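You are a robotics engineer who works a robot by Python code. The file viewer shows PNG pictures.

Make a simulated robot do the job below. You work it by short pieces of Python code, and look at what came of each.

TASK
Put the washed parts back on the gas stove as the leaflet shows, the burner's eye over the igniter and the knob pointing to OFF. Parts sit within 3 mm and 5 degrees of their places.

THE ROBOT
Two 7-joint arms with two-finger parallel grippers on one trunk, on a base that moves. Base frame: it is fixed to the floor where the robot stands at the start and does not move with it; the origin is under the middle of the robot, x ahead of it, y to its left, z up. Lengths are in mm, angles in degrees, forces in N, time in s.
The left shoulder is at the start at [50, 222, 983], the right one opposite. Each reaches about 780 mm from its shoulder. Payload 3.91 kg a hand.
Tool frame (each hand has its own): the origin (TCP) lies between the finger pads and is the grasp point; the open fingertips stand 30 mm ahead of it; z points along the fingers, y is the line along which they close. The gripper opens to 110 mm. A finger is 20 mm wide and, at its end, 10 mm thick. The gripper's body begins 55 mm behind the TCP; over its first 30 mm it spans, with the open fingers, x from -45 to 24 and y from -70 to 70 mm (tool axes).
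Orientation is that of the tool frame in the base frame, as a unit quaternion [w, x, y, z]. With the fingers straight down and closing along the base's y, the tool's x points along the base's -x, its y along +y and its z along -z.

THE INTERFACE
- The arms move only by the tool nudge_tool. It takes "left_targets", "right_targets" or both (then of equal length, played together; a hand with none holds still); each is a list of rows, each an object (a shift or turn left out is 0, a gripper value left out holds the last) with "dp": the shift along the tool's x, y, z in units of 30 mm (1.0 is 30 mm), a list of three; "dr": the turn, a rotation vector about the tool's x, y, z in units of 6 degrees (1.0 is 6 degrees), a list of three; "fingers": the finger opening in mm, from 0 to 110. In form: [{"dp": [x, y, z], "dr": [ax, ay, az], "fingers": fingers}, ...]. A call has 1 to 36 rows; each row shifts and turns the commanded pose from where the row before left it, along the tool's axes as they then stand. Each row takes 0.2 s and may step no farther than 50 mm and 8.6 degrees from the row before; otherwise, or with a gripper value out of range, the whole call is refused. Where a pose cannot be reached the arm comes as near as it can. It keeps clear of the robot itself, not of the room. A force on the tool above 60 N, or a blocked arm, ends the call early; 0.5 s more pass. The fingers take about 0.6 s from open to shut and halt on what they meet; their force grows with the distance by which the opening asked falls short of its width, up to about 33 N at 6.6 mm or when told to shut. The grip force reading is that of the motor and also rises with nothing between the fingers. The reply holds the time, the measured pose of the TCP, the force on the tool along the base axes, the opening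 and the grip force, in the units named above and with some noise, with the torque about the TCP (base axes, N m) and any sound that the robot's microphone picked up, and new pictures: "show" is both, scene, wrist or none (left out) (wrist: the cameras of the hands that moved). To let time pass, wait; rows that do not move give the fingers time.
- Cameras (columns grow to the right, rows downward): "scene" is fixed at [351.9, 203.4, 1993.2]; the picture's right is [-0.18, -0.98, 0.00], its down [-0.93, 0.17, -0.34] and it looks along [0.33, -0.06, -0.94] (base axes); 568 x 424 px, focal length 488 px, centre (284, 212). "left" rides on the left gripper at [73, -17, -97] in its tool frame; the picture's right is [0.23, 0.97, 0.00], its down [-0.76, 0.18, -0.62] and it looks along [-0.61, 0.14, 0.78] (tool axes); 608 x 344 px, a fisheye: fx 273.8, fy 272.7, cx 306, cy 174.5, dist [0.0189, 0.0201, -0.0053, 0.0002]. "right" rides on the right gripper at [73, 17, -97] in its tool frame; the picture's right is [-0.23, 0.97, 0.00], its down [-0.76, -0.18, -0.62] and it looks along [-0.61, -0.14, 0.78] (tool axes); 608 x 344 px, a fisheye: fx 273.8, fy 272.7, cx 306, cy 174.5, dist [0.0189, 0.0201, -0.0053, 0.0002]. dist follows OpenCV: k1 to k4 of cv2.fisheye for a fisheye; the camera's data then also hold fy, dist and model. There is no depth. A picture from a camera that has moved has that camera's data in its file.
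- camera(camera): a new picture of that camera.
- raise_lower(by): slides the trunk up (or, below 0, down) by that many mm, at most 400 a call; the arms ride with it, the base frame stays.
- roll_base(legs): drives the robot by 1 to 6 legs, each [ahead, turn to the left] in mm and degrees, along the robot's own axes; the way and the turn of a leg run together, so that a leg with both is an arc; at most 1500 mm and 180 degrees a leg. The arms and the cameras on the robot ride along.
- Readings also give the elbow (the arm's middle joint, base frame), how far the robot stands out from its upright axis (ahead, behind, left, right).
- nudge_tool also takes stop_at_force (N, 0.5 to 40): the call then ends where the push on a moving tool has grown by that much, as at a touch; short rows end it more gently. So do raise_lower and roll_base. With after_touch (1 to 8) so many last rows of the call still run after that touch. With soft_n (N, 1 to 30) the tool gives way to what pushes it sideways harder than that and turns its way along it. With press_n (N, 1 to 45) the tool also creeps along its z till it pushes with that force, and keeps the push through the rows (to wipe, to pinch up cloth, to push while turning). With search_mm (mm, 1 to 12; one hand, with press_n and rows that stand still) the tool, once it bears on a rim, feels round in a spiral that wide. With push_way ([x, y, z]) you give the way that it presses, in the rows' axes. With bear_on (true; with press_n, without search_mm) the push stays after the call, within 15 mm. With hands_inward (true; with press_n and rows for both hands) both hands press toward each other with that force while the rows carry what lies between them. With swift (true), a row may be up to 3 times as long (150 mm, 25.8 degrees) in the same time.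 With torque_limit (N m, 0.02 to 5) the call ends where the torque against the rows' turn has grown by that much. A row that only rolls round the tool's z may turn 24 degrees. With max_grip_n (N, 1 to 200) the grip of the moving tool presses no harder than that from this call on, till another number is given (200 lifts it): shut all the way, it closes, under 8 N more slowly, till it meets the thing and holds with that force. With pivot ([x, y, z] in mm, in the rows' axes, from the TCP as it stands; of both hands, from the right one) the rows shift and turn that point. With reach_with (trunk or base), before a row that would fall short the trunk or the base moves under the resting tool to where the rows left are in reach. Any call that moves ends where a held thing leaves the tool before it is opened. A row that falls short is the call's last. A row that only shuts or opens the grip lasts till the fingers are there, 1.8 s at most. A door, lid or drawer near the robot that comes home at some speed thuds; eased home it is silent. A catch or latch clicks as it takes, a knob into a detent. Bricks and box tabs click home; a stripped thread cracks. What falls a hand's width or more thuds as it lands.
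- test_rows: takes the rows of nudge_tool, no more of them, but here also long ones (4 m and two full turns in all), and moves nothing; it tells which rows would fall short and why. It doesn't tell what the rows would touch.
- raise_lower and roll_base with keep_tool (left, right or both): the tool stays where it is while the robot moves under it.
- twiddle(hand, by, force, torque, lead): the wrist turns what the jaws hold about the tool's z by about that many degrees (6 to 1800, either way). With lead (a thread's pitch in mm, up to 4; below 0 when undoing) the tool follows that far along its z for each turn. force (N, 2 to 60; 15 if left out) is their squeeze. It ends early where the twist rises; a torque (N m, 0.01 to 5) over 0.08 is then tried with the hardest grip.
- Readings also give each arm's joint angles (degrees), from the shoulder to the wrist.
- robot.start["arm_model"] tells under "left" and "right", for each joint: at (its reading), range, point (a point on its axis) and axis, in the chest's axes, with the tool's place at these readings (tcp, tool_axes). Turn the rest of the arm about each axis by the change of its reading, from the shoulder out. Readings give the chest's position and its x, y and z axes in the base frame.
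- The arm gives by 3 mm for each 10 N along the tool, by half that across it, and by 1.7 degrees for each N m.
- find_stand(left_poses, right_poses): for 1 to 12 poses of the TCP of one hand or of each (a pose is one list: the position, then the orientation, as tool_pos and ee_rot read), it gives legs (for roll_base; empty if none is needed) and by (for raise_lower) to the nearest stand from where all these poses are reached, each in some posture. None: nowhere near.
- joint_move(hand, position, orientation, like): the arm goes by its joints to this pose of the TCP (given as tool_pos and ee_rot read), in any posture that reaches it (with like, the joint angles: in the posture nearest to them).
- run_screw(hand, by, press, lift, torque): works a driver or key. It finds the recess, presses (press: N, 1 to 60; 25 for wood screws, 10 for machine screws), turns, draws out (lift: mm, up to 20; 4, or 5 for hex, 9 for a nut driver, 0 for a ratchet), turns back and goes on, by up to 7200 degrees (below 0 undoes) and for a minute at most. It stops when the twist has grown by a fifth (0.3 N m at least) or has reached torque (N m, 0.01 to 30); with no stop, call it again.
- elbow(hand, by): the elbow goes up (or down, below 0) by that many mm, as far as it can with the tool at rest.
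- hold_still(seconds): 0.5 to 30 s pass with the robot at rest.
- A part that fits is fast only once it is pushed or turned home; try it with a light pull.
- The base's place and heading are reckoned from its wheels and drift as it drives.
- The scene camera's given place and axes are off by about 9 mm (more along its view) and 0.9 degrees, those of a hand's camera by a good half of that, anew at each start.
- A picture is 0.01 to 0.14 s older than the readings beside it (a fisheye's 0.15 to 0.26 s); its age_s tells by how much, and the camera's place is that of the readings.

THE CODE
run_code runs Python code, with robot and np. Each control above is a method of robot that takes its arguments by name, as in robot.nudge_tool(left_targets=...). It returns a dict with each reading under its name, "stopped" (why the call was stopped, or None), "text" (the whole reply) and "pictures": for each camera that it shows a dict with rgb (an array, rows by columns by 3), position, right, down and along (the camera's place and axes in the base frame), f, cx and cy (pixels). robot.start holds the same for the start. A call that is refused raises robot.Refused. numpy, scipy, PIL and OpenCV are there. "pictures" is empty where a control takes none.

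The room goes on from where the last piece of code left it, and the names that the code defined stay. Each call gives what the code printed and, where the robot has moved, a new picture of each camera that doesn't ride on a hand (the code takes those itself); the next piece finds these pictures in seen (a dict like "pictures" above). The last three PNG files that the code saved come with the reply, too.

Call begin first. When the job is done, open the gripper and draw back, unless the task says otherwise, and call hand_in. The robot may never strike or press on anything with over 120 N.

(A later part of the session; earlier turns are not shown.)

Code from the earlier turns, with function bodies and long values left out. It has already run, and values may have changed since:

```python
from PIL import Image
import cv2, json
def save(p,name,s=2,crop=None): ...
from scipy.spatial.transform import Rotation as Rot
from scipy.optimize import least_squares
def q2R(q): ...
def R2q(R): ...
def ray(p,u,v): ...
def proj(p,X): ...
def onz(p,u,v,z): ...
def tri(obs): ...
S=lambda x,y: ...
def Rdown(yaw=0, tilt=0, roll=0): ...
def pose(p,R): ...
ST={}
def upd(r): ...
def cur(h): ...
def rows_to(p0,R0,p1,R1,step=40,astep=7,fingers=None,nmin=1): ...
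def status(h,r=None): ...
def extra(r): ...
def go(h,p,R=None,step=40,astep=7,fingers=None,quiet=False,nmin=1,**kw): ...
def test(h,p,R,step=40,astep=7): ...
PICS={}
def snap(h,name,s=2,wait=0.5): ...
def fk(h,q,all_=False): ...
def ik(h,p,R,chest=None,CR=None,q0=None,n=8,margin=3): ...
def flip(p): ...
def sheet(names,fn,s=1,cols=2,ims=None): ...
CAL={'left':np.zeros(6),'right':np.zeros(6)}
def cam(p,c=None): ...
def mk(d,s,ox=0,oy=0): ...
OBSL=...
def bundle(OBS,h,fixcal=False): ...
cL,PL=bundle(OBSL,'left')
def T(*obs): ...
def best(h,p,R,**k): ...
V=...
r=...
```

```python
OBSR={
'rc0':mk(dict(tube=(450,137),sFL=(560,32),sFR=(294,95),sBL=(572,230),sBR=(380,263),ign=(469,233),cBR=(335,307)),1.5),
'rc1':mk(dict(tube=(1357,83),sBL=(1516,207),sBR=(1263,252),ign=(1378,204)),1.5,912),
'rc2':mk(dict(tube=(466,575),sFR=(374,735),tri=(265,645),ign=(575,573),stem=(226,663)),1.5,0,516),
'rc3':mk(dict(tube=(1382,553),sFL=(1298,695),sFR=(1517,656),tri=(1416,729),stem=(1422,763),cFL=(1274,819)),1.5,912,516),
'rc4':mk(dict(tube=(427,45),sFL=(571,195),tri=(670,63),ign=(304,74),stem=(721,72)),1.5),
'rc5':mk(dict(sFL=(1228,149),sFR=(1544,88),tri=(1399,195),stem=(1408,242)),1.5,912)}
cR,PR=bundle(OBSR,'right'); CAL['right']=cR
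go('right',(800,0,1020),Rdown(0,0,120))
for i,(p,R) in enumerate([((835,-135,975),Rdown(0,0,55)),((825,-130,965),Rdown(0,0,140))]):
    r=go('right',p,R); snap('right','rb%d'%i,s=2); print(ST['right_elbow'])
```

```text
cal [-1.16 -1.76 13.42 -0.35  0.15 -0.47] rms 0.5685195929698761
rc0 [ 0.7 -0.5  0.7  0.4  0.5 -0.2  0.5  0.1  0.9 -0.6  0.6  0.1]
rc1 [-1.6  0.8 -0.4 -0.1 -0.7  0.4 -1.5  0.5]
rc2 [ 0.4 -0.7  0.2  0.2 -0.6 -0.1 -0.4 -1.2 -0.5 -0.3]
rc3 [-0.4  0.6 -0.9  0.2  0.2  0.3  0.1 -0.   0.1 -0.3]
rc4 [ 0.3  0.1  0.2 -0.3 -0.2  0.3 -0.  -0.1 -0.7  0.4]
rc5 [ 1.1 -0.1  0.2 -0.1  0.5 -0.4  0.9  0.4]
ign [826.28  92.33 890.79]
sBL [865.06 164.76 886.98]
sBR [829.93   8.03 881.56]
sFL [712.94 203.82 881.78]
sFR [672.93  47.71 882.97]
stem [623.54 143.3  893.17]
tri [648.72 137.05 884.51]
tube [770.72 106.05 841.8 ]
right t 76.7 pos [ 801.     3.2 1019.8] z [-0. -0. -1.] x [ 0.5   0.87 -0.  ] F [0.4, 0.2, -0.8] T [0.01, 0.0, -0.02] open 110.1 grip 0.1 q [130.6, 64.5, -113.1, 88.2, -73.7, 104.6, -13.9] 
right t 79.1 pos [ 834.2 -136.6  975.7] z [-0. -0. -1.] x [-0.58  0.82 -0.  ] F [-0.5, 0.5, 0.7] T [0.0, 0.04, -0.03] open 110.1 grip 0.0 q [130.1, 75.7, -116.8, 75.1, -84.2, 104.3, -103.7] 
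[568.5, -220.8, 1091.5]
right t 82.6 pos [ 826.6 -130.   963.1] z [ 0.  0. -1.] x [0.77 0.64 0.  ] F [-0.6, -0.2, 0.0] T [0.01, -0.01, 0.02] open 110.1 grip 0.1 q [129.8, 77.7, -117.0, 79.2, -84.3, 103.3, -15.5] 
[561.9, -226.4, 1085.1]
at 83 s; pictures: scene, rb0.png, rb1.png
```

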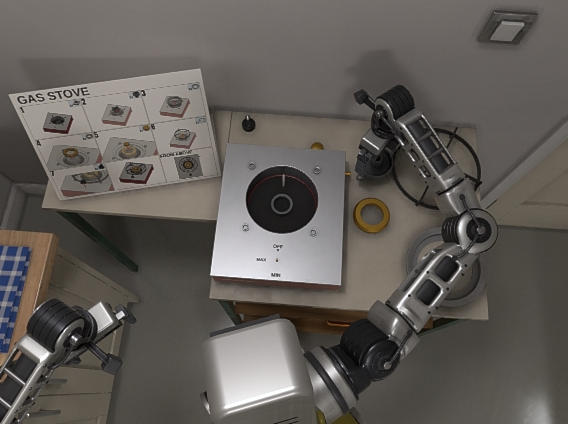

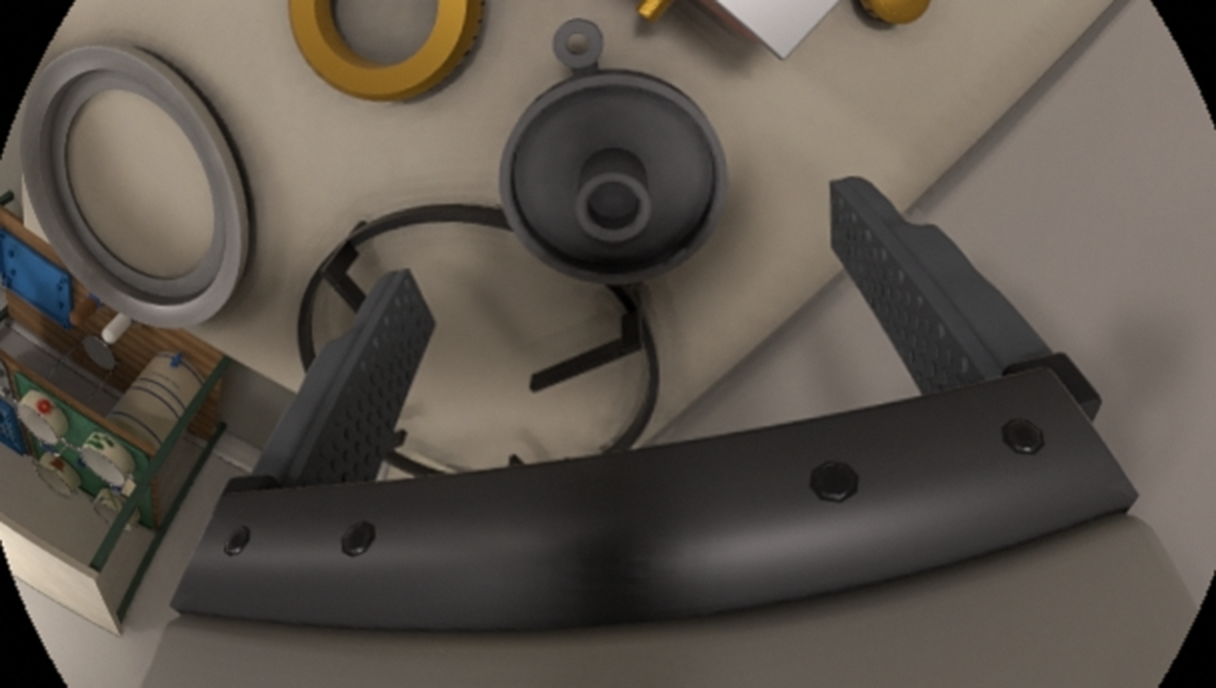

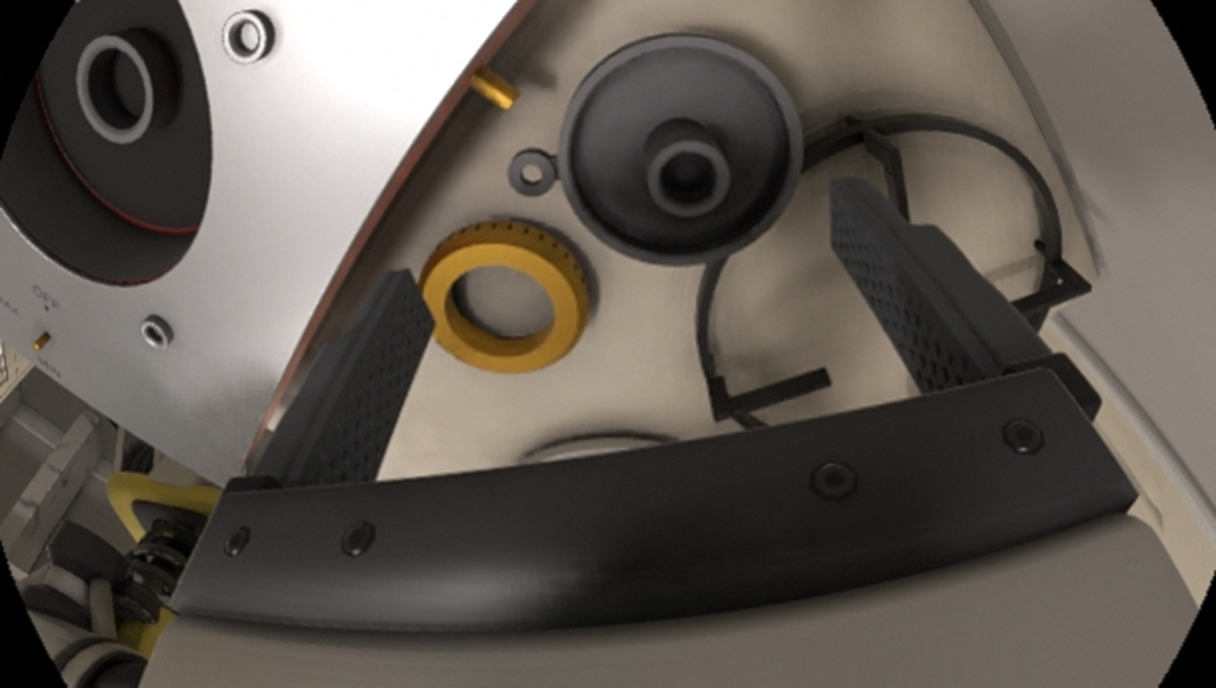

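```python
def grip(h,w,n=1,quiet=False,**kw):
    r=upd(robot.nudge_tool(**{h+'_targets':[{'fingers':float(w)}]*n},**kw)); extra(r)
    if not quiet: status(h,r)
    return r
go('right',(680,-130,965),Rdown(0,0,140))
ims=[]
for w in (110,70,30,0):
    grip('right',w,2,quiet=True); p=snap('right','rf%d'%w,s=0); p['open']=ST['right_opening']; print(ST['right_opening'])
    im=(255*(p['rgb']/255.)**0.6).astype(np.uint8); ims.append(im[70:200,160:460])
grip('right',110,quiet=True)
sheet(None,'a.png',3,2,ims)
```

```text
right t 84.5 pos [ 678.3 -131.   965.2] z [ 0. -0. -1.] x [0.76 0.64 0.  ] F [-0.1, 0.6, -1.3] T [0.0, 0.03, 0.01] open 110.1 grip 0.1 q [113.8, 103.1, -87.2, 116.6, -83.0, 115.4, -1.3] 
110.1
69.7
29.9
0.0
at 90 s; pictures: scene, a.png
```

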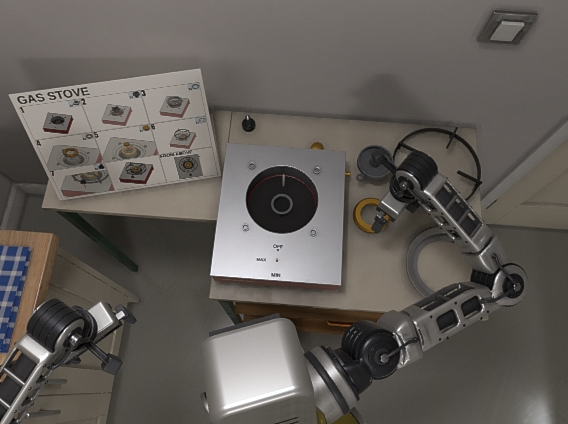

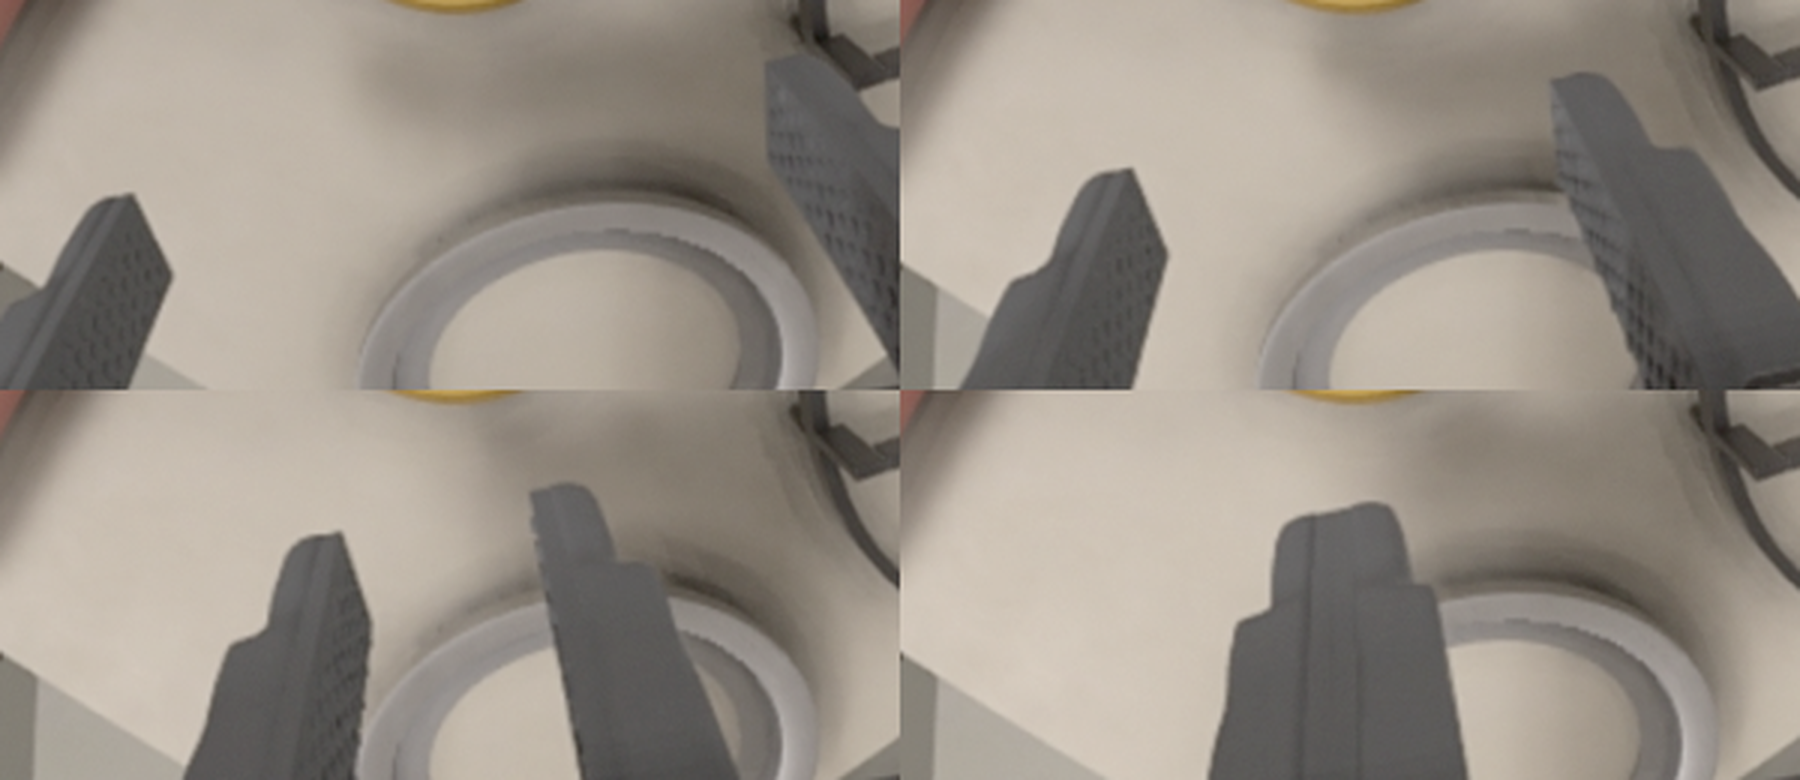

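```python
def px(x,y): return (160+(x+.5)/3-.5,70+(y+.5)/3-.5)
FO=[('rf110',-1,1,px(133,194)),('rf110',-1,-1,px(173,275)),('rf110',1,1,px(766,62)),('rf110',1,-1,px(768,162)),
('rf70',-1,1,px(231,168)),('rf70',-1,-1,px(268,254)),('rf70',1,1,px(651,79)),
('rf30',-1,1,px(341,142)),('rf30',-1,-1,px(371,232)),('rf30',1,1,px(531,101))]
def fitf(c,FO=FO):
    def f(x):
        res=[]
        for n,sy,sx,uv in FO:
            p=PICS[n]; X=np.array([x[0]+sx*x[3],x[1]+sy*(p['open']/2+x[4]),x[2]])
            res+=list(proj(cam(n,c),p['tp']+p['tR']@X)-uv)
        return res
    r=least_squares(f,[0,0,30,10,0]); print(r.x,np.sqrt(np.mean(np.square(r.fun))))
fitf(np.zeros(6)); fitf(cR)
p=PICS['rf110']; print(p['tR'].T@(p['position']-p['tp']), p['tR'].T@(cam(p)['position']-p['tp']))
p=PICS['lc0']; print(p['tR'].T@(p['position']-p['tp']), p['tR'].T@(cam(p)['position']-p['tp']))
p['open']=109.9
FL=[('lc0',-1,1,(375/2-.25,191/2-.25)),('lc0',-1,-1,(375/2-.25,257/2-.25)),('lc0',1,1,(808/2-.25,277/2-.25)),('lc0',1,-1,(782/2-.25,330/2-.25))]
for n,sy,sx,uv in FL:
    for c in (np.zeros(6),cL): print(np.array(uv),proj(cam(n,c),p['tp']+p['tR']@np.array([sx*10,sy*55,30])))
```

```text
[ 8.33  1.84 25.88  9.56  1.34] 0.3193007138503408
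[ 1.02 -0.89 36.93  9.65  1.28] 0.6840311707488239
[ 74.38  15.54 -98.35] [ 67.83  12.84 -86.77]
[ 73.8  -15.65 -98.07] [ 67.83 -11.01 -96.24]
[187.25  95.25] [204.59 101.47]
[187.25  95.25] [192.78  91.55]
[187.25 128.25] [203.45 133.63]
[187.25 128.25] [192.38 125.21]
[403.75 138.25] [401.5  141.97]
[403.75 138.25] [397.2  131.16]
[390.75 164.75] [388.09 169.04]
[390.75 164.75] [383.89 159.88]
at 90 s; pictures: none, as the robot has not moved
```

```python
for n in ['rc0','rc1','rc2','rc3','rc4','rb0','rf110']:
    p=PICS[n]; print(n,p['tR'].T@(p['position']-p['tp']),np.round(p['tR'].T@p['along'],4))
OBSR['rb1']=mk(dict(tube=(115,90),sBR=(246,36),sFR=(153,333),tri=(47,308),stem=(37,346)),2)
def bundle2(OBS,h,FO,fixcal=False,w=1.5):
    names=sorted({k for o in OBS.values() for k in o})
    names=[n for n in names if sum(n in o for o in OBS.values())>1]
    X0=np.array([tri([(cam(i),*o[n]) for i,o in OBS.items() if n in o])[0] for n in names])
    def f(x):
        c=CAL[h] if fixcal else x[:6];X=x[11:].reshape(-1,3);res=[]
        for i,o in OBS.items():
            cp=cam(i,c)
            for n,uv in o.items():
                if n in names: res+=list(proj(cp,X[names.index(n)])-uv)
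        y=x[6:11]
        for n,sy,sx,uv in FO:
            p=PICS[n]; Y=np.array([y[0]+sx*y[3],y[1]+sy*(p['open']/2+y[4]),y[2]])
            res+=list(proj(cam(n,c),p['tp']+p['tR']@Y)-uv)
        return np.r_[res,(y-[0,0,30,9.7,1.3])*w,x[:3]/5*.5,x[3:6]/.6*.5]
    r=least_squares(f,np.r_[CAL[h],[0,0,30,10,1],X0.ravel()])
    print('cal',r.x[:6],'fing',r.x[6:11],'rms',np.sqrt(np.mean(r.fun[:-11]**2)))
    k=0
    for i,o in OBS.items():
        m=sum(n in names for n in o); print(i,r.fun[k:k+2*m].round(1)); k+=2*m
    print(r.fun[k:-11].round(1))
    P=dict(zip(names,r.x[11:].reshape(-1,3)))
    for n in P: print(n,P[n])
    return r.x[:6],P
cR,PR=bundle2(OBSR,'right',FO); CAL['right']=cR
cL,PL=bundle2(OBSL,'left',FL); CAL['left']=cL
```

```text
rc0 [ 73.1   16.86 -98.87] [-0.61 -0.14  0.78]
rc1 [ 74.48  19.75 -99.17] [-0.61 -0.14  0.78]
rc2 [ 72.95  15.56 -98.81] [-0.61 -0.14  0.78]
rc3 [ 72.74  15.56 -98.22] [-0.61 -0.14  0.78]
rc4 [ 69.69  17.65 -98.62] [-0.61 -0.14  0.78]
rb0 [ 74.11  17.83 -99.1 ] [-0.61 -0.14  0.78]
rf110 [ 74.38  15.54 -98.35] [-0.61 -0.14  0.78]
cal [-0.34  2.29  7.63 -0.45 -0.27  0.05] fing [ 0.93 -0.84 30.26  9.64  1.47] rms 0.6370002971020591
rc0 [ 1.2  0.1  1.1  0.6  1.   0.9  1.   0.1  1.5 -0.2  1.2  0.3]
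rc1 [-2.1  0.6 -0.7 -0.1 -1.2  0.  -1.8  0.3]
rc2 [-0.2 -0.5 -0.2  0.6 -1.  -0.4 -0.7 -1.3 -0.8 -0.3]
rc3 [-0.5  0.7 -0.8 -0.   0.3  0.5  0.2 -0.3  0.3 -0.5]
rc4 [ 0.3  0.1  0.2 -0.9 -0.  -0.8 -0.3 -0.3 -0.6 -0.4]
rc5 [ 0.9  0.3 -0.5  0.5  0.2 -0.1  0.4  0.6]
rb1 [ 0.2 -0.5  0.1 -0.1  1.1 -0.1 -0.8 -0.5 -0.5 -0.5]
[-0.1 -0.5  0.3 -0.   0.1  0.1  0.2 -0.3  0.5 -0.2  0.4  0.3 -0.1  0.7 -0.4 -0.1 -0.1  0.6  0.3  0.3]
ign [826.4   91.39 896.62]
sBL [866.96 163.8  892.08]
sBR [827.94   7.59 889.07]
sFL [713.36 204.68 887.42]
sFR [671.79  48.51 890.22]
stem [621.92 145.02 897.83]
tri [646.54 138.6  887.56]
tube [770.32 105.95 848.79]
cal [ 2.52  1.44  9.61 -0.12  0.53  0.62] fing [ 0.02  0.5  29.72  9.43  1.86] rms 0.4755829489381164
lc0 [-1.   0.7  0.1  0.7 -1.2  0.5 -0.1 -0.2]
lc1 [ 0.1  0.3 -0.5 -0.3 -0.2 -0.2  0.4  0.7 -0.4 -0.1]
lc2 [ 0.4  0.   1.  -0.3  0.2  0.2  0.9 -0.3  0.6  0. ]
lc3 [ 0.1 -0.9  0.5 -0.2 -0.1 -0.1 -0.2 -0.7  0.5 -0.7 -0.8 -0.3]
lc4 [-0.4 -0.  -0.2  0.1 -0.1  0.2  0.2 -0.2  0.1 -0.6]
lc5 [ 0.4  0.8  0.4  0.5  0.4  1.   0.4  0.4 -0.1  0.6]
lc6 [ 0.6 -0.5  0.4  0.   0.1 -0.4  0.  -0.7  1.2  0.1 -0.5 -0.4]
lc7 [-0.8 -0.1  0.1  0.3 -0.1  0.  -0.3 -0.1  0.5  0.2]
l1 [-0.4  0.1  0.1 -0.1  0.5  0.1 -0.2 -0.6 -0.2  0.2 -1.1  0.8 -0.9 -0.2]
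[ 0.   0.3 -0.  -0.1 -0.2 -0.6 -0.5  0.2]
cBL [940.74 227.22 890.03]
cFL [616.34 308.87 884.03]
ign [828.83 100.22 898.3 ]
sBL [866.89 172.32 894.52]
sBR [831.12  18.26 894.2 ]
sFL [714.5  210.78 889.8 ]
sFR [676.1   55.08 890.44]
stem [623.21 150.34 897.34]
tri [648.38 144.18 887.61]
tube [773.28 113.75 848.97]
at 90 s; pictures: none, as the robot has not moved
```

```python
NOM={}
for h,n in (('right','rc2'),('left','lc2')):
    As=[];
    for k,p in PICS.items():
        if p['hand']==h:
            As.append(p['tR'].T@np.array([p['right'],p['down'],p['along']]).T)
    A=Rot.from_matrix(As).mean().as_matrix(); NOM[h]=(np.array([73,17 if h=='right' else -17,-97.]),A)
    for k,p in PICS.items():
        if p['hand']==h:
            B=np.array([p['right'],p['down'],p['along']]).T
            print(k,p['position']-(p['tp']+p['tR']@NOM[h][0]),np.degrees(Rot.from_matrix(B@(p['tR']@A).T).as_rotvec()))
MODE='tool'
def cam(p,c=None):
    if isinstance(p,str): p=PICS[p]
    if p['hand']=='scene': return p
    c=CAL[p['hand']] if c is None else c
    if MODE=='tool':
        A=p['tR']@NOM[p['hand']][1]; pos=p['tp']+p['tR']@NOM[p['hand']][0]
    else:
        A=np.array([p['right'],p['down'],p['along']]).T; pos=p['position']
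    U,_,Vt=np.linalg.svd(A);A=U@Vt
    B=A@Rot.from_rotvec(np.radians(c[3:6])).as_matrix()
    q=dict(p); q['position']=pos+A@c[:3]; q['right'],q['down'],q['along']=B.T
    return q
cR2,PR2=bundle2(OBSR,'right',FO)
cL2,PL2=bundle2(OBSL,'left',FL)
```

```text
r1 [-2.01  1.37  1.43] [ 0.03 -0.03  0.11]
r2 [-0.75  0.89  0.82] [ 0.07 -0.02  0.  ]
r3 [-0.15  1.26  1.64] [ 0.05  0.05 -0.04]
rc0 [-0.45 -0.04  1.83] [-0.01  0.07 -0.14]
rc1 [-0.77  3.04  2.16] [-0.   -0.14 -0.21]
rc2 [-1.4   0.3   1.81] [ 0.09 -0.21 -0.19]
rc3 [0.1  1.45 1.22] [-0.01 -0.05  0.07]
rc4 [-0.41  3.35  1.61] [ 0.06 -0.17 -0.06]
rc5 [-0.43  1.61  2.66] [-0.07 -0.02 -0.01]
rb0 [0.04 1.39 2.1 ] [-0.15 -0.03 -0.07]
rb1 [-1.45  1.05  2.58] [ 0.01 -0.   -0.02]
rf110 [0.11 2.01 1.35] [-0.01  0.02  0.14]
rf70 [0.11 2.11 1.35] [-0.01  0.02  0.14]
rf30 [0.11 2.01 1.35] [-0.01  0.02  0.14]
rf0 [0.11 2.01 1.35] [-0.01  0.02  0.14]
l1 [ 0.98 -1.2   0.94] [0.12 0.06 0.03]
l2 [ 0.85 -0.38  0.89] [ 0.02 -0.03  0.13]
l3 [-0.59  2.16  1.21] [-0.12 -0.03 -0.  ]
l4 [0.51 2.13 3.04] [-0.06  0.04  0.06]
lc0 [-0.42  1.51  1.08] [-0.06  0.02  0.05]
lc1 [1.53 2.38 0.5 ] [-0.    0.08 -0.13]
lc2 [-0.32  1.03 -0.61] [ 0.13 -0.05 -0.01]
lc3 [0.54 0.85 1.14] [ 0.03 -0.03  0.1 ]
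lc4 [0.39 1.56 0.14] [-0.11 -0.06 -0.12]
lc5 [ 1.23  0.5  -0.2 ] [ 0.1  -0.2  -0.14]
lc6 [ 0.98 -0.28  2.3 ] [ 0.16 -0.02  0.09]
lc7 [ 1.83  1.97 -0.74] [-0.06 -0.   -0.07]
cal [ 0.1   4.18  8.37 -0.11 -0.43 -0.01] fing [-0.67  0.29 30.03  9.46  1.07] rms 0.5161898749765987
rc0 [-0.3  0.4 -0.4  0.   0.1  0.4 -0.6 -0.1  0.3  0.2 -0.6  0.3]
rc1 [-0.7 -0.2  0.5  0.1 -0.3 -0.3 -0.7 -0.5]
rc2 [ 0.4  0.1 -0.5  0.  -0.7 -0.8  0.1 -0.7 -0.4 -0.8]
rc3 [-0.  -0.3 -0.7 -0.8  0.1 -0.4  0.8 -1.   0.9 -1.1]
rc4 [ 0.5  1.6  0.4  0.9  0.1  0.7 -0.2  0.5 -0.6  0.9]
rc5 [ 0.7 -0.  -0.4  0.1  0.9 -0.1  1.2  0.8]
rb1 [ 0.6  0.2 -0.  -0.1  0.4  0.3 -0.3  0.  -0.1  0. ]
[-0.5 -0.2 -0.2  0.1  0.3 -0.3  0.6 -0.8  0.2 -0.2  0.1  0.1 -0.5  0.3 -0.2 -0.2  0.1  0.4 -0.4  0.2]
ign [827.3   89.27 893.85]
sBL [870.47 161.98 886.35]
sBR [828.69   6.11 887.53]
sFL [713.55 203.57 885.55]
sFR [672.18  47.73 888.73]
stem [621.58 143.57 895.63]
tri [646.26 137.17 885.34]
tube [770.66 104.16 847.31]
cal [ 4.97  2.06 10.8   0.07 -0.03  0.44] fing [-0.38  0.16 29.86  9.31  1.17] rms 0.5547803648894691
lc0 [-1.2 -1.  -0.  -0.1 -1.5 -1.2 -0.2 -0.8]
lc1 [-0.3  1.  -0.8  0.7 -0.2  0.8  0.2  1.5 -0.2  0.9]
lc2 [ 0.3  0.4  1.3 -0.1 -0.3  0.3  1.  -0.1  0.7  0.1]
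lc3 [ 0.4 -0.7  0.6 -0.2  0.1  0.1 -0.1 -0.2  0.4 -1.  -0.5  0.1]
lc4 [ 0.6 -0.1  0.6 -0.1  0.3  0.4  0.8 -0.2  0.6 -0.7]
lc5 [-0.5  0.4 -0.3  0.1 -0.3  0.4 -0.4 -0.2 -0.7 -0. ]
lc6 [ 0.5  0.   0.8  0.1  0.1  0.  -0.3 -0.1  1.3  0.5  0.   0. ]
lc7 [-0.1 -0.3  0.3 -0.1  0.1 -0.3 -0.2 -0.5 -0.  -0. ]
l1 [-0.4  0.2 -0.  -0.1  0.  -0.4 -0.1  0.1  0.1 -0.1 -1.2  1.2 -1.1 -0.3]
[-0.1  0.2 -0.  -0.3  0.2 -0.7 -0.1  0.3]
cBL [942.54 225.75 885.56]
cFL [617.45 321.6  864.05]
ign [827.87  99.02 897.06]
sBL [868.94 171.2  889.81]
sBR [829.53  17.88 894.05]
sFL [713.35 209.63 888.61]
sFR [675.05  54.06 889.05]
stem [622.01 149.21 896.  ]
tri [647.23 142.98 886.43]
tube [772.45 112.42 847.73]
at 90 s; pictures: none, as the robot has not moved
```

```python
def cam(p,c=None):
    if isinstance(p,str): p=PICS[p]
    if p['hand']=='scene': return p
    c=CAL[p['hand']] if c is None else c
    A=p['tR']@NOM[p['hand']][1]+np.array([p['right'],p['down'],p['along']]).T; pos=(p['tp']+p['tR']@NOM[p['hand']][0]+p['position'])/2
    U,_,Vt=np.linalg.svd(A);A=U@Vt
    B=A@Rot.from_rotvec(np.radians(c[3:6])).as_matrix()
    q=dict(p); q['position']=pos+A@c[:3]; q['right'],q['down'],q['along']=B.T
    return q
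cR,PR=bundle2(OBSR,'right',FO); CAL['right']=cR
cL,PL=bundle2(OBSL,'left',FL); CAL['left']=cL
print('eye',T(('rb0',577,44,2,0,0),('rb1',532,173,2,0,0)))
print('btube',T(('rb0',613,205,2,0,0),('rb1',688,178,2,0,0)))
print('rim',T(('rb0',614,176,2,0,0),('rb1',681,149,2,0,0)))
from scipy.ndimage import map_coordinates, gaussian_filter
def circ(c,r,n=72,R=np.eye(3),a0=0,a1=360):
    t=np.radians(np.linspace(a0,a1,n,endpoint=False)); return np.asarray(c,float)+np.c_[r*np.cos(t),r*np.sin(t),0*t]@R.T
def overlay(n,curves,fn=None,s=3,crop=None,gamma=0.7,pts=None):
    p=cam(n); im=(255*(p['rgb']/255.)**gamma).astype(np.uint8)
    if crop is None: crop=(0,0,im.shape[1],im.shape[0])
    im=cv2.resize(im[crop[1]:crop[3],crop[0]:crop[2]],None,fx=s,fy=s,interpolation=cv2.INTER_CUBIC)
    cols=[(255,0,0),(0,255,0),(0,128,255),(255,255,0),(255,0,255),(0,255,255)]
    for i,c in enumerate(curves):
        uv=(proj(p,np.atleast_2d(c))-crop[:2]+.5)*s-.5
        for u in uv:
            if np.all(np.abs(u)<1e4): cv2.circle(im,(int(round(u[0]*16)),int(round(u[1]*16))),20,cols[i%6],-1,cv2.LINE_AA,4)
    if fn: Image.fromarray(im).save(fn)
    return im
```

```text
cal [-0.11  3.24  8.04 -0.27 -0.35  0.02] fing [ 0.13 -0.27 30.15  9.55  1.27] rms 0.46150549411967223
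rc0 [0.5 0.3 0.4 0.3 0.6 0.6 0.2 0.  0.9 0.  0.3 0.3]
rc1 [-1.4  0.2 -0.1 -0.  -0.7 -0.1 -1.3 -0.1]
rc2 [ 0.1 -0.2 -0.4  0.3 -0.8 -0.6 -0.3 -1.  -0.6 -0.5]
rc3 [-0.3  0.2 -0.7 -0.4  0.2  0.1  0.5 -0.7  0.6 -0.8]
rc4 [ 0.4  0.9  0.3 -0.   0.  -0.1 -0.3  0.1 -0.6  0.3]
rc5 [ 0.8  0.1 -0.4  0.3  0.5 -0.1  0.8  0.7]
rb1 [ 0.4 -0.1  0.  -0.1  0.7  0.1 -0.5 -0.2 -0.3 -0.2]
[-0.3 -0.3  0.   0.   0.2 -0.1  0.4 -0.6  0.4 -0.2  0.3  0.2 -0.3  0.5 -0.3 -0.1  0.   0.5 -0.   0.3]
ign [826.84  90.33 895.23]
sBL [868.65 162.87 889.27]
sBR [828.31   6.85 888.27]
sFL [713.46 204.11 886.48]
sFR [671.98  48.13 889.46]
stem [621.76 144.3  896.71]
tri [646.41 137.89 886.44]
tube [770.49 105.06 848.03]
cal [ 3.75  1.76 10.23 -0.03  0.25  0.53] fing [-0.18  0.33 29.79  9.37  1.51] rms 0.45546670705408515
lc0 [-1.1 -0.2  0.1  0.3 -1.4 -0.3 -0.2 -0.5]
lc1 [-0.1  0.7 -0.6  0.2 -0.2  0.3  0.3  1.1 -0.3  0.4]
lc2 [ 0.3  0.2  1.2 -0.2 -0.1  0.2  1.  -0.2  0.7  0.1]
lc3 [ 0.3 -0.8  0.5 -0.2 -0.  -0.  -0.1 -0.4  0.5 -0.9 -0.6 -0.1]
lc4 [ 0.1 -0.1  0.2  0.   0.1  0.3  0.5 -0.2  0.3 -0.6]
lc5 [-0.1  0.6  0.   0.3  0.1  0.7  0.   0.1 -0.4  0.3]
lc6 [ 0.6 -0.2  0.6  0.1  0.1 -0.2 -0.1 -0.4  1.3  0.3 -0.2 -0.2]
lc7 [-0.4 -0.2  0.2  0.1 -0.  -0.2 -0.2 -0.3  0.2  0.1]
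l1 [-0.4  0.2  0.  -0.1  0.3 -0.1 -0.1 -0.3 -0.1  0.  -1.1  1.  -1.  -0.2]
[-0.1  0.3 -0.  -0.2  0.  -0.7 -0.3  0.2]
cBL [941.63 226.47 887.79]
cFL [616.88 315.02 874.4 ]
ign [828.32  99.62 897.73]
sBL [867.9  171.76 892.17]
sBR [830.32  18.06 894.1 ]
sFL [713.93 210.19 889.21]
sFR [675.58  54.58 889.76]
stem [622.62 149.78 896.68]
tri [647.82 143.58 887.03]
tube [772.86 113.08 848.37]
eye (array([ 804.98, -103.68,  855.28]), array([0.3, 0.3]))
btube (array([ 838.16, -150.38,  883.55]), array([0., 0.]))
rim (array([ 838.63, -151.11,  851.39]), array([0.1, 0.1]))
at 90 s; pictures: none, as the robot has not moved
```

```python
def mkmask(h):
    m=np.ones((344,608),np.uint8)
    if h=='right':
        polys=[[(412,262),(442,322),(385,486),(245,490),(316,345),(345,325),(385,268)],[(822,175),(870,168),(912,215),(948,220),(1030,355),(1105,345),(1110,420),(915,400),(822,250)],[(160,600),(215,478),(385,474),(700,430),(915,388),(1055,355),(1216,480),(1216,688),(0,688)]]
    else:
        polys=[[(382,185),(382,262),(275,428),(85,420),(115,360),(150,360),(255,232),(295,225),(340,180)],[(803,270),(835,275),(875,340),(900,350),(980,500),(840,515),(775,330)],[(0,520),(130,385),(275,415),(600,478),(840,503),(1000,500),(1216,640),(1216,688),(0,688)]]
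    for p in polys: cv2.fillPoly(m,[(np.array(p)/2).astype(np.int32)],0)
    m[:2]=0;m[:,:3]=0;m[:,-3:]=0
    return m
MASK={h:mkmask(h) for h in('left','right')}
def edges(n,c,r,pol,rng=3,R=np.eye(3),N=90,thr=3,mask=True,arc=None,chan=None):
    # pol=+1: brighter outside
    p=cam(n); rgb=p['rgb'].astype(float)
    g=gaussian_filter(rgb.mean(2) if chan is None else rgb@np.array(chan,float),0.6)
    a0,a1=arc if arc else (0,360)
    P=circ(c,r,N,R,a0,a1);u=proj(p,P);u2=proj(p,circ(c,r,N,R,a0+1,a1+1));uo=proj(p,circ(c,r+1,N,R,a0,a1))
    t=u2-u;nn=np.c_[t[:,1],-t[:,0]];nn/=np.linalg.norm(nn,axis=1)[:,None];nn*=np.sign(np.sum(nn*(uo-u),1))[:,None]
    s=np.arange(-rng,rng+.01,.1);out=[]
    for a,b in zip(u,nn):
        if not(3<a[0]<605 and 3<a[1]<340): continue
        if mask is True and not MASK[p['hand']][int(a[1]),int(a[0])]: continue
        if isinstance(mask,np.ndarray) and not mask[int(a[1]),int(a[0])]: continue
        q=a+s[:,None]*b
        f=lambda d:map_coordinates(g,[(q+d*b)[:,1],(q+d*b)[:,0]],order=1,mode='nearest')
        d=(f(.6)-f(-.6))/1.2; d=d*pol if pol else np.abs(d)
        k=np.argmax(d)
        if d[k]>thr and 0<k<len(s)-1: out.append(q[k])
    return np.array(out).reshape(-1,2)
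def cres(n,uv,c,r,R=np.eye(3)):
    p=cam(n)
    if len(uv)==0: return np.zeros(0)
    o=p['position'];D=np.array([ray(p,*a)[1] for a in uv]);return cres2(o,D,c,r,R)
def cres2(o,D,c,r,R=np.eye(3)):
    nz=R[:,2]; t=((c-o)@nz)/(D@nz); X=o+D*t[:,None]-c
    rr=np.linalg.norm(X,axis=1); e=X/rr[:,None]; tg=np.cross(nz,e); m=np.cross(D,tg); m/=np.linalg.norm(m,axis=1)[:,None]
    return (rr-r)*np.abs(np.sum(m*e,1))/t*274
def fitc(names,c,r,pol,fixz=False,fixr=False,rngs=(4,2.5,1.5),verbose=True,**k):
    c=np.array(c,float)
    for rng in rngs:
        E=[]
        for n in names:
            uv=edges(n,c,r,pol,rng,**k); p=cam(n)
            if len(uv): E.append((p['position'],np.array([ray(p,*a)[1] for a in uv])))
        def un(x): return np.array([x[0],x[1],c[2] if fixz else x[2]]),(r if fixr else x[3])
        def f(x): return np.concatenate([cres2(o,D,*un(x)) for o,D in E])
        s=least_squares(f,np.r_[c,r],loss='soft_l1',f_scale=.4); c,r=un(s.x)
    if verbose: print('circle',c,'r',round(r,2),'n',[len(e[1]) for e in E],'med',np.median(np.abs(s.fun)).round(2))
    return c,r
RC=['rc0','rc1','rc2','rc3','rc4']
tubeo=fitc(RC,PR['tube'],26,-1); tubei=fitc(RC,PR['tube'],19,1)
opening=fitc(RC,[770.5,105,887],83,1)
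B=['rb0','rb1']
bt_o=fitc(B,[838.2,-150.4,883.5],13,-1,thr=1.5);bt_i=fitc(B,[838.2,-150.4,883.5],9,1,thr=1.5)
b_rim=fitc(B,[838.2,-150.4,865],43,1);b_rimi=fitc(B,[838.2,-150.4,865],39,1,thr=1.5)
eye_o=fitc(B,[805,-103.7,855],10,1);eye_i=fitc(B,[805,-103.7,855],4.5,-1,rngs=(2,1.5))
a=overlay('rb0',[circ(*x) for x in(bt_o,bt_i,b_rim,b_rimi,eye_o,eye_i)],s=5,crop=(230,0,410,150))
b=overlay('rb1',[circ(*x) for x in(bt_o,bt_i,b_rim,b_rimi,eye_o,eye_i)],s=5,crop=(240,0,420,150))
save(np.hstack([a,b]),'a.png',1)
a=overlay('rc0',[circ(*x) for x in(tubeo,tubei,opening)],s=4,crop=(190,0,420,180));b=overlay('rc1',[circ(*x) for x in(tubeo,tubei,opening)],s=4,crop=(180,0,410,180))
save(np.hstack([a,b]),'b.png',1)
```

```text
circle [770.51 105.03 849.78] r 26.88 n [90, 90, 90, 77, 78] med 0.38
circle [770.53 105.24 847.39] r 20.5 n [90, 87, 90, 90, 90] med 0.4
circle [770.46 105.25 884.04] r 88.06 n [90, 63, 59, 55, 56] med 0.3
circle [ 838.28 -150.5   885.18] r 13.74 n [90, 90] med 0.2
circle [ 838.01 -150.19  884.51] r 9.8 n [90, 90] med 0.2
circle [ 836.25 -148.97  868.69] r 41.45 n [55, 43] med 0.54
circle [ 838.18 -150.42  862.76] r 41.66 n [89, 90] med 0.32
circle [ 805.24 -103.54  855.  ] r 9.93 n [74, 87] med 0.31
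circle [ 804.63 -103.41  854.16] r 3.47 n [61, 90] med 0.16
at 90 s; pictures: a.png, b.png
```

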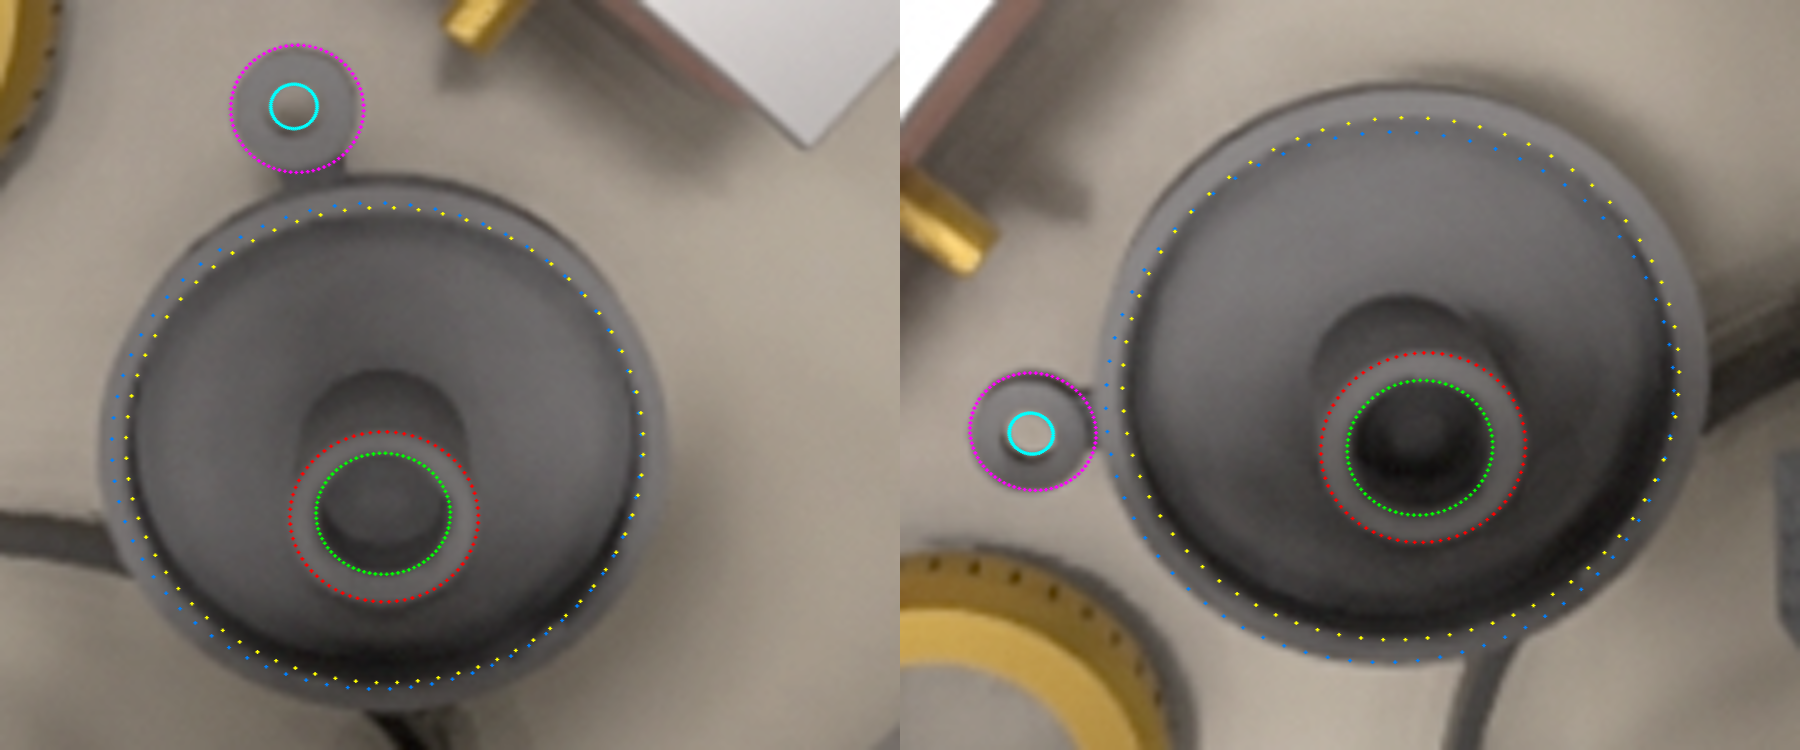

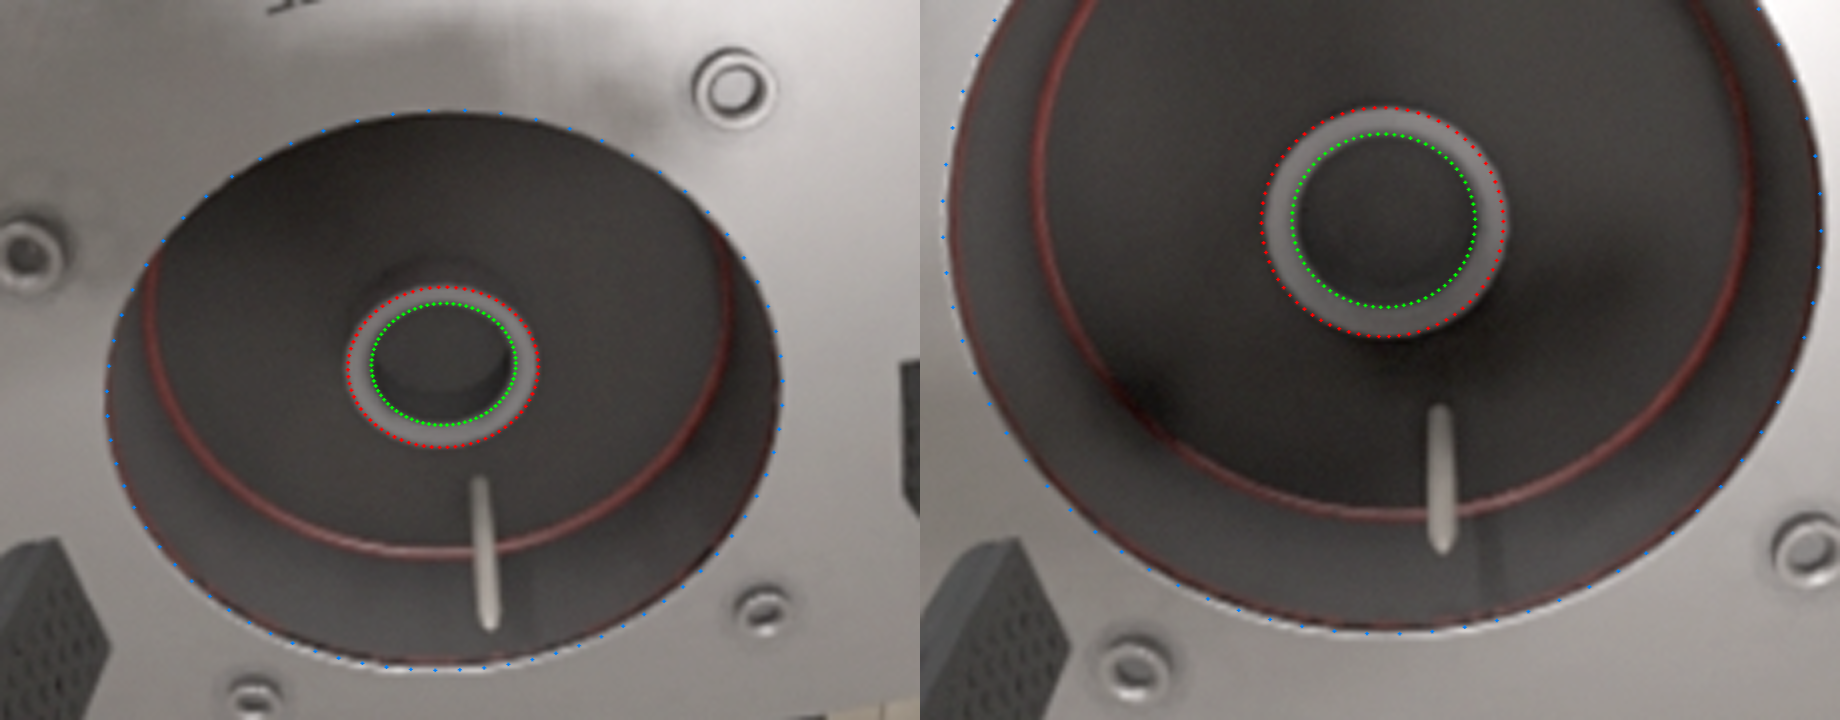

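```python
def fine(h,p,R=None,tol=0.6,n=3,**kw):
    if R is None: R=cur(h)[1]
    for i in range(n):
        p0,R0=cur(h)
        if np.linalg.norm(p0-p)<tol and np.degrees(np.linalg.norm(Rot.from_matrix(R0.T@R).as_rotvec()))<0.3: break
        r=go(h,p,R,quiet=True,**kw)
        if r['stopped']: break
    status(h)
print('nipple',T(('rb0',652,10,2,0,0),('rb1',508,97,2,0,0)))
Rb=Rdown(0,0,54.6); Bc=np.array([838.2,-150.4,0])
go('right',Bc+(0,0,965),Rb); go('right',Bc+(0,0,915),Rb,step=20); fine('right',Bc+(0,0,915),Rb); snap('right','rb2')
B=['rb0','rb1','rb2']
bt_o=fitc(B,*bt_o,-1,thr=1.5);bt_i=fitc(B,*bt_i,1,thr=1.5);b_rimi=fitc(B,*b_rimi,1,thr=1.5);eye_o=fitc(B,*eye_o,1)
b_rim=fitc(B,b_rimi[0],46,1,fixz=True)
overlay('rb2',[circ(*x) for x in(bt_o,bt_i,b_rim,b_rimi,eye_o)],'rb2.png',s=2.5);
```

```text
nipple (array([826.46, -82.14, 843.67]), array([0.3, 0.3]))
right t 93.5 pos [ 839.7 -147.9  965.9] z [ 0.  0. -1.] x [-0.58  0.81  0.  ] F [0.1, 0.0, 0.1] T [0.0, -0.02, -0.01] open 109.5 grip 0.0 q [104.9, 77.6, -87.2, 73.0, -92.0, 107.5, -106.4] 
right t 94.4 pos [ 836.9 -150.8  912.8] z [ 0.  0. -1.] x [-0.58  0.82  0.  ] F [0.1, 0.0, -0.3] T [-0.02, 0.0, 0.02] open 109.5 grip 0.0 q [98.5, 81.0, -89.1, 77.3, -90.7, 99.3, -105.1] 
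right t 95.9 pos [ 840.  -150.9  916.2] z [ 0.  0. -1.] x [-0.58  0.82  0.  ] F [0.3, -0.2, 1.0] T [0.02, 0.0, 0.0] open 109.5 grip 0.0 q [98.6, 80.1, -88.8, 76.1, -90.8, 99.6, -105.5] 
circle [ 838.25 -150.45  884.63] r 13.77 n [90, 90, 90] med 0.3
circle [ 838.03 -150.16  883.68] r 9.76 n [90, 88, 90] med 0.4
circle [ 838.11 -150.49  862.13] r 41.67 n [89, 90, 89] med 0.28
circle [ 805.17 -103.46  854.69] r 9.81 n [73, 87, 43] med 0.34
circle [ 838.35 -150.89  862.13] r 46.73 n [71, 65, 71] med 0.44
at 96 s; pictures: scene, rb2.png
```

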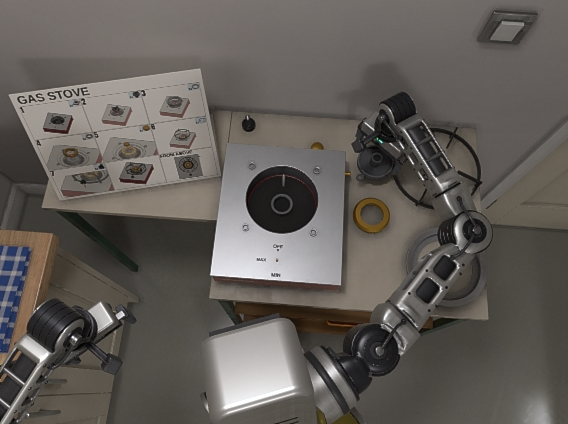

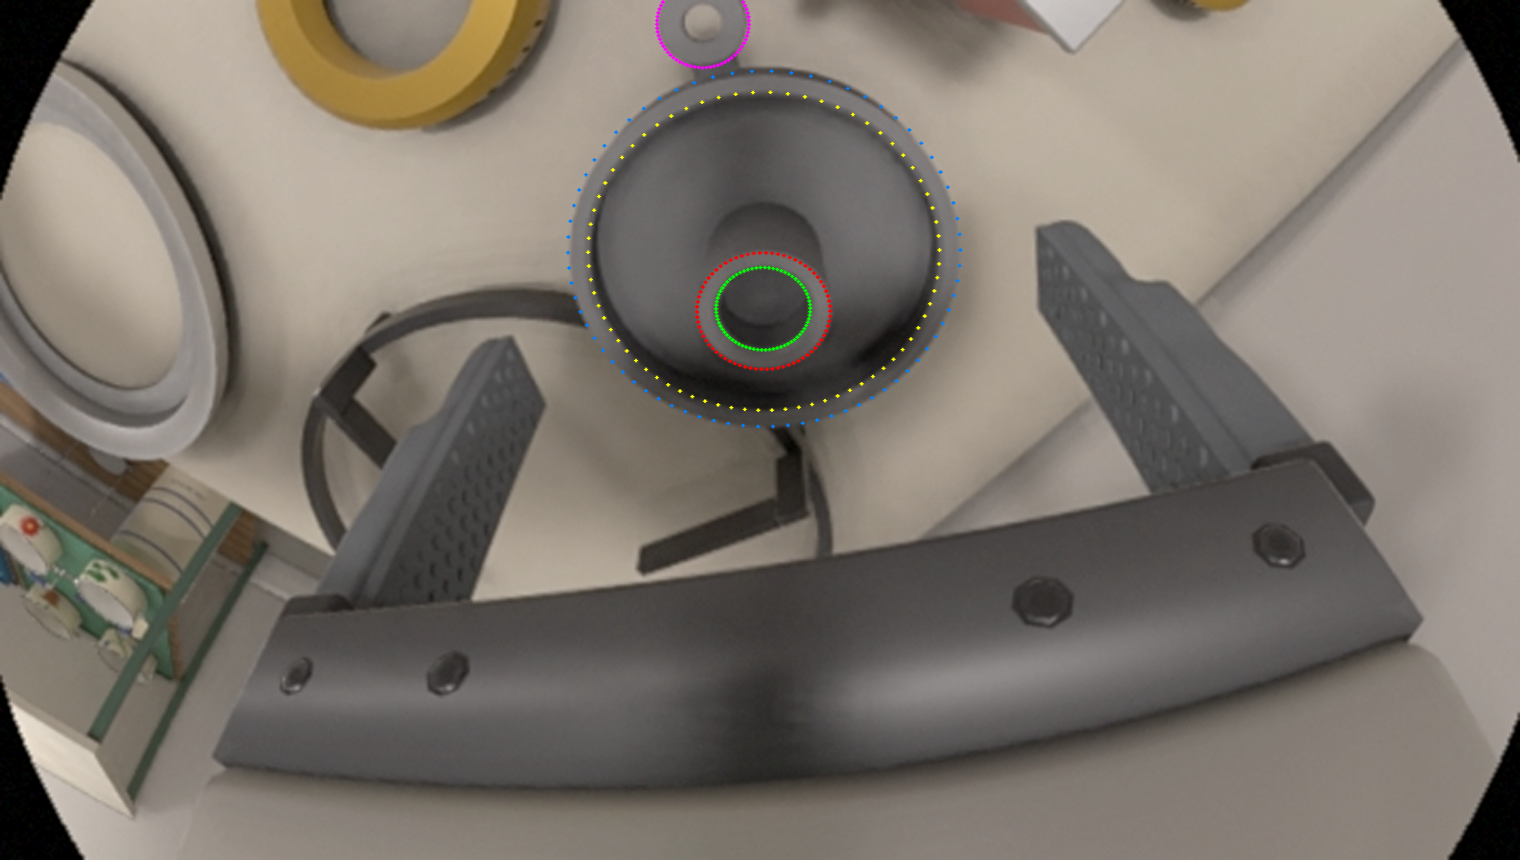

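```python
def shift(h,d,rv=(0,0,0),step=40,quiet=True,fingers=None,**kw):
    p0,R0=cur(h); R1=Rot.from_rotvec(np.radians(rv)).as_matrix()@R0
    return go(h,p0+np.array(d,float),R1,step=step,quiet=quiet,fingers=fingers,**kw)
cum=np.zeros(3)
for d in [(0,0,0),(0,0,0),(-1,0,0),(-1,0,0),(-1,0,0),(1,0,0),(1,0,0),(0,1,0),(0,1,0),(0,-2,0),(0,0,10),(0,0,-10)]:
    shift('right',d); cum+=d; a=np.array(ST['right_tool_pos']); p=snap('right','t',s=0)
    c,r=fitc(['t'],*b_rimi,1,thr=1.5,fixr=True,verbose=False)
    cp=cam('t'); true=cp['position']+(b_rimi[0]-c)-p['tR']@(NOM['right'][0]+NOM['right'][1]@CAL['right'][:3])
    print(cum,'read',a-cum,p['tp']-cum,'camread',p['position']-p['tR']@NOM['right'][0]-cum,'vis',true-cum,ST['chest position'])
```

```text
[0. 0. 0.] read [ 839.9 -151.1  916.1] [ 839.9 -151.2  916.1] camread [ 838.71 -148.56  917.3 ] vis [ 839.12 -149.72  917.23] [249.3, 191.7, 1046.8]
[0. 0. 0.] read [ 839.8 -151.2  916.1] [ 839.9 -151.2  916.1] camread [ 838.71 -148.56  917.3 ] vis [ 839.13 -149.69  917.21] [249.3, 191.7, 1046.8]
[-1.  0.  0.] read [ 839.9 -149.1  915. ] [ 839.9 -149.3  915. ] camread [ 837.91 -148.96  917.2 ] vis [ 839.16 -149.54  917.07] [249.3, 191.7, 1046.8]
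[-2.  0.  0.] read [ 838.6 -149.8  915.3] [ 838.6 -149.9  915.3] camread [ 839.71 -148.26  917.3 ] vis [ 839.3  -149.33  917.1 ] [249.3, 191.7, 1046.8]
[-3.  0.  0.] read [ 839.4 -150.7  915.2] [ 839.4 -150.6  915.2] camread [ 838.1  -148.69  917.9 ] vis [ 839.09 -150.47  917.1 ] [249.3, 191.7, 1046.8]
[-2.  0.  0.] read [ 839.3 -152.1  914.9] [ 839.2 -152.1  914.9] camread [ 838.4  -148.39  916.7 ] vis [ 839.07 -150.4   917.  ] [249.3, 191.7, 1046.8]
[-1.  0.  0.] read [ 839.8 -151.   915.8] [ 839.7 -151.   915.7] camread [ 839.   -148.29  916.8 ] vis [ 839.23 -149.41  916.96] [249.3, 191.7, 1046.8]
[-1.  1.  0.] read [ 839.1 -149.2  915.5] [ 839.1 -149.1  915.4] camread [ 839.   -148.59  917.4 ] vis [ 839.49 -149.55  916.75] [249.3, 191.7, 1046.8]
[-1.  2.  0.] read [ 840.2 -149.4  915.3] [ 840.1 -149.4  915.2] camread [ 838.9  -148.89  918.  ] vis [ 839.61 -149.42  916.82] [249.3, 191.7, 1046.8]
[-1.  0.  0.] read [ 839.6 -149.1  915. ] [ 839.6 -149.1  915. ] camread [ 838.3  -148.79  917.9 ] vis [ 839.15 -149.57  916.97] [249.3, 191.7, 1046.8]
[-1.  0. 10.] read [ 840.2 -150.3  915. ] [ 840.3 -150.4  915. ] camread [ 838.1  -147.59  915.3 ] vis [ 839.15 -149.78  915.93] [249.3, 191.7, 1046.8]
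[-1.  0.  0.] read [ 839.1 -149.3  914.9] [ 838.9 -149.   915.3] camread [ 837.9  -147.89  915.2 ] vis [ 838.7  -148.89  915.36] [249.3, 191.7, 1046.8]
at 108 s; pictures: scene
```

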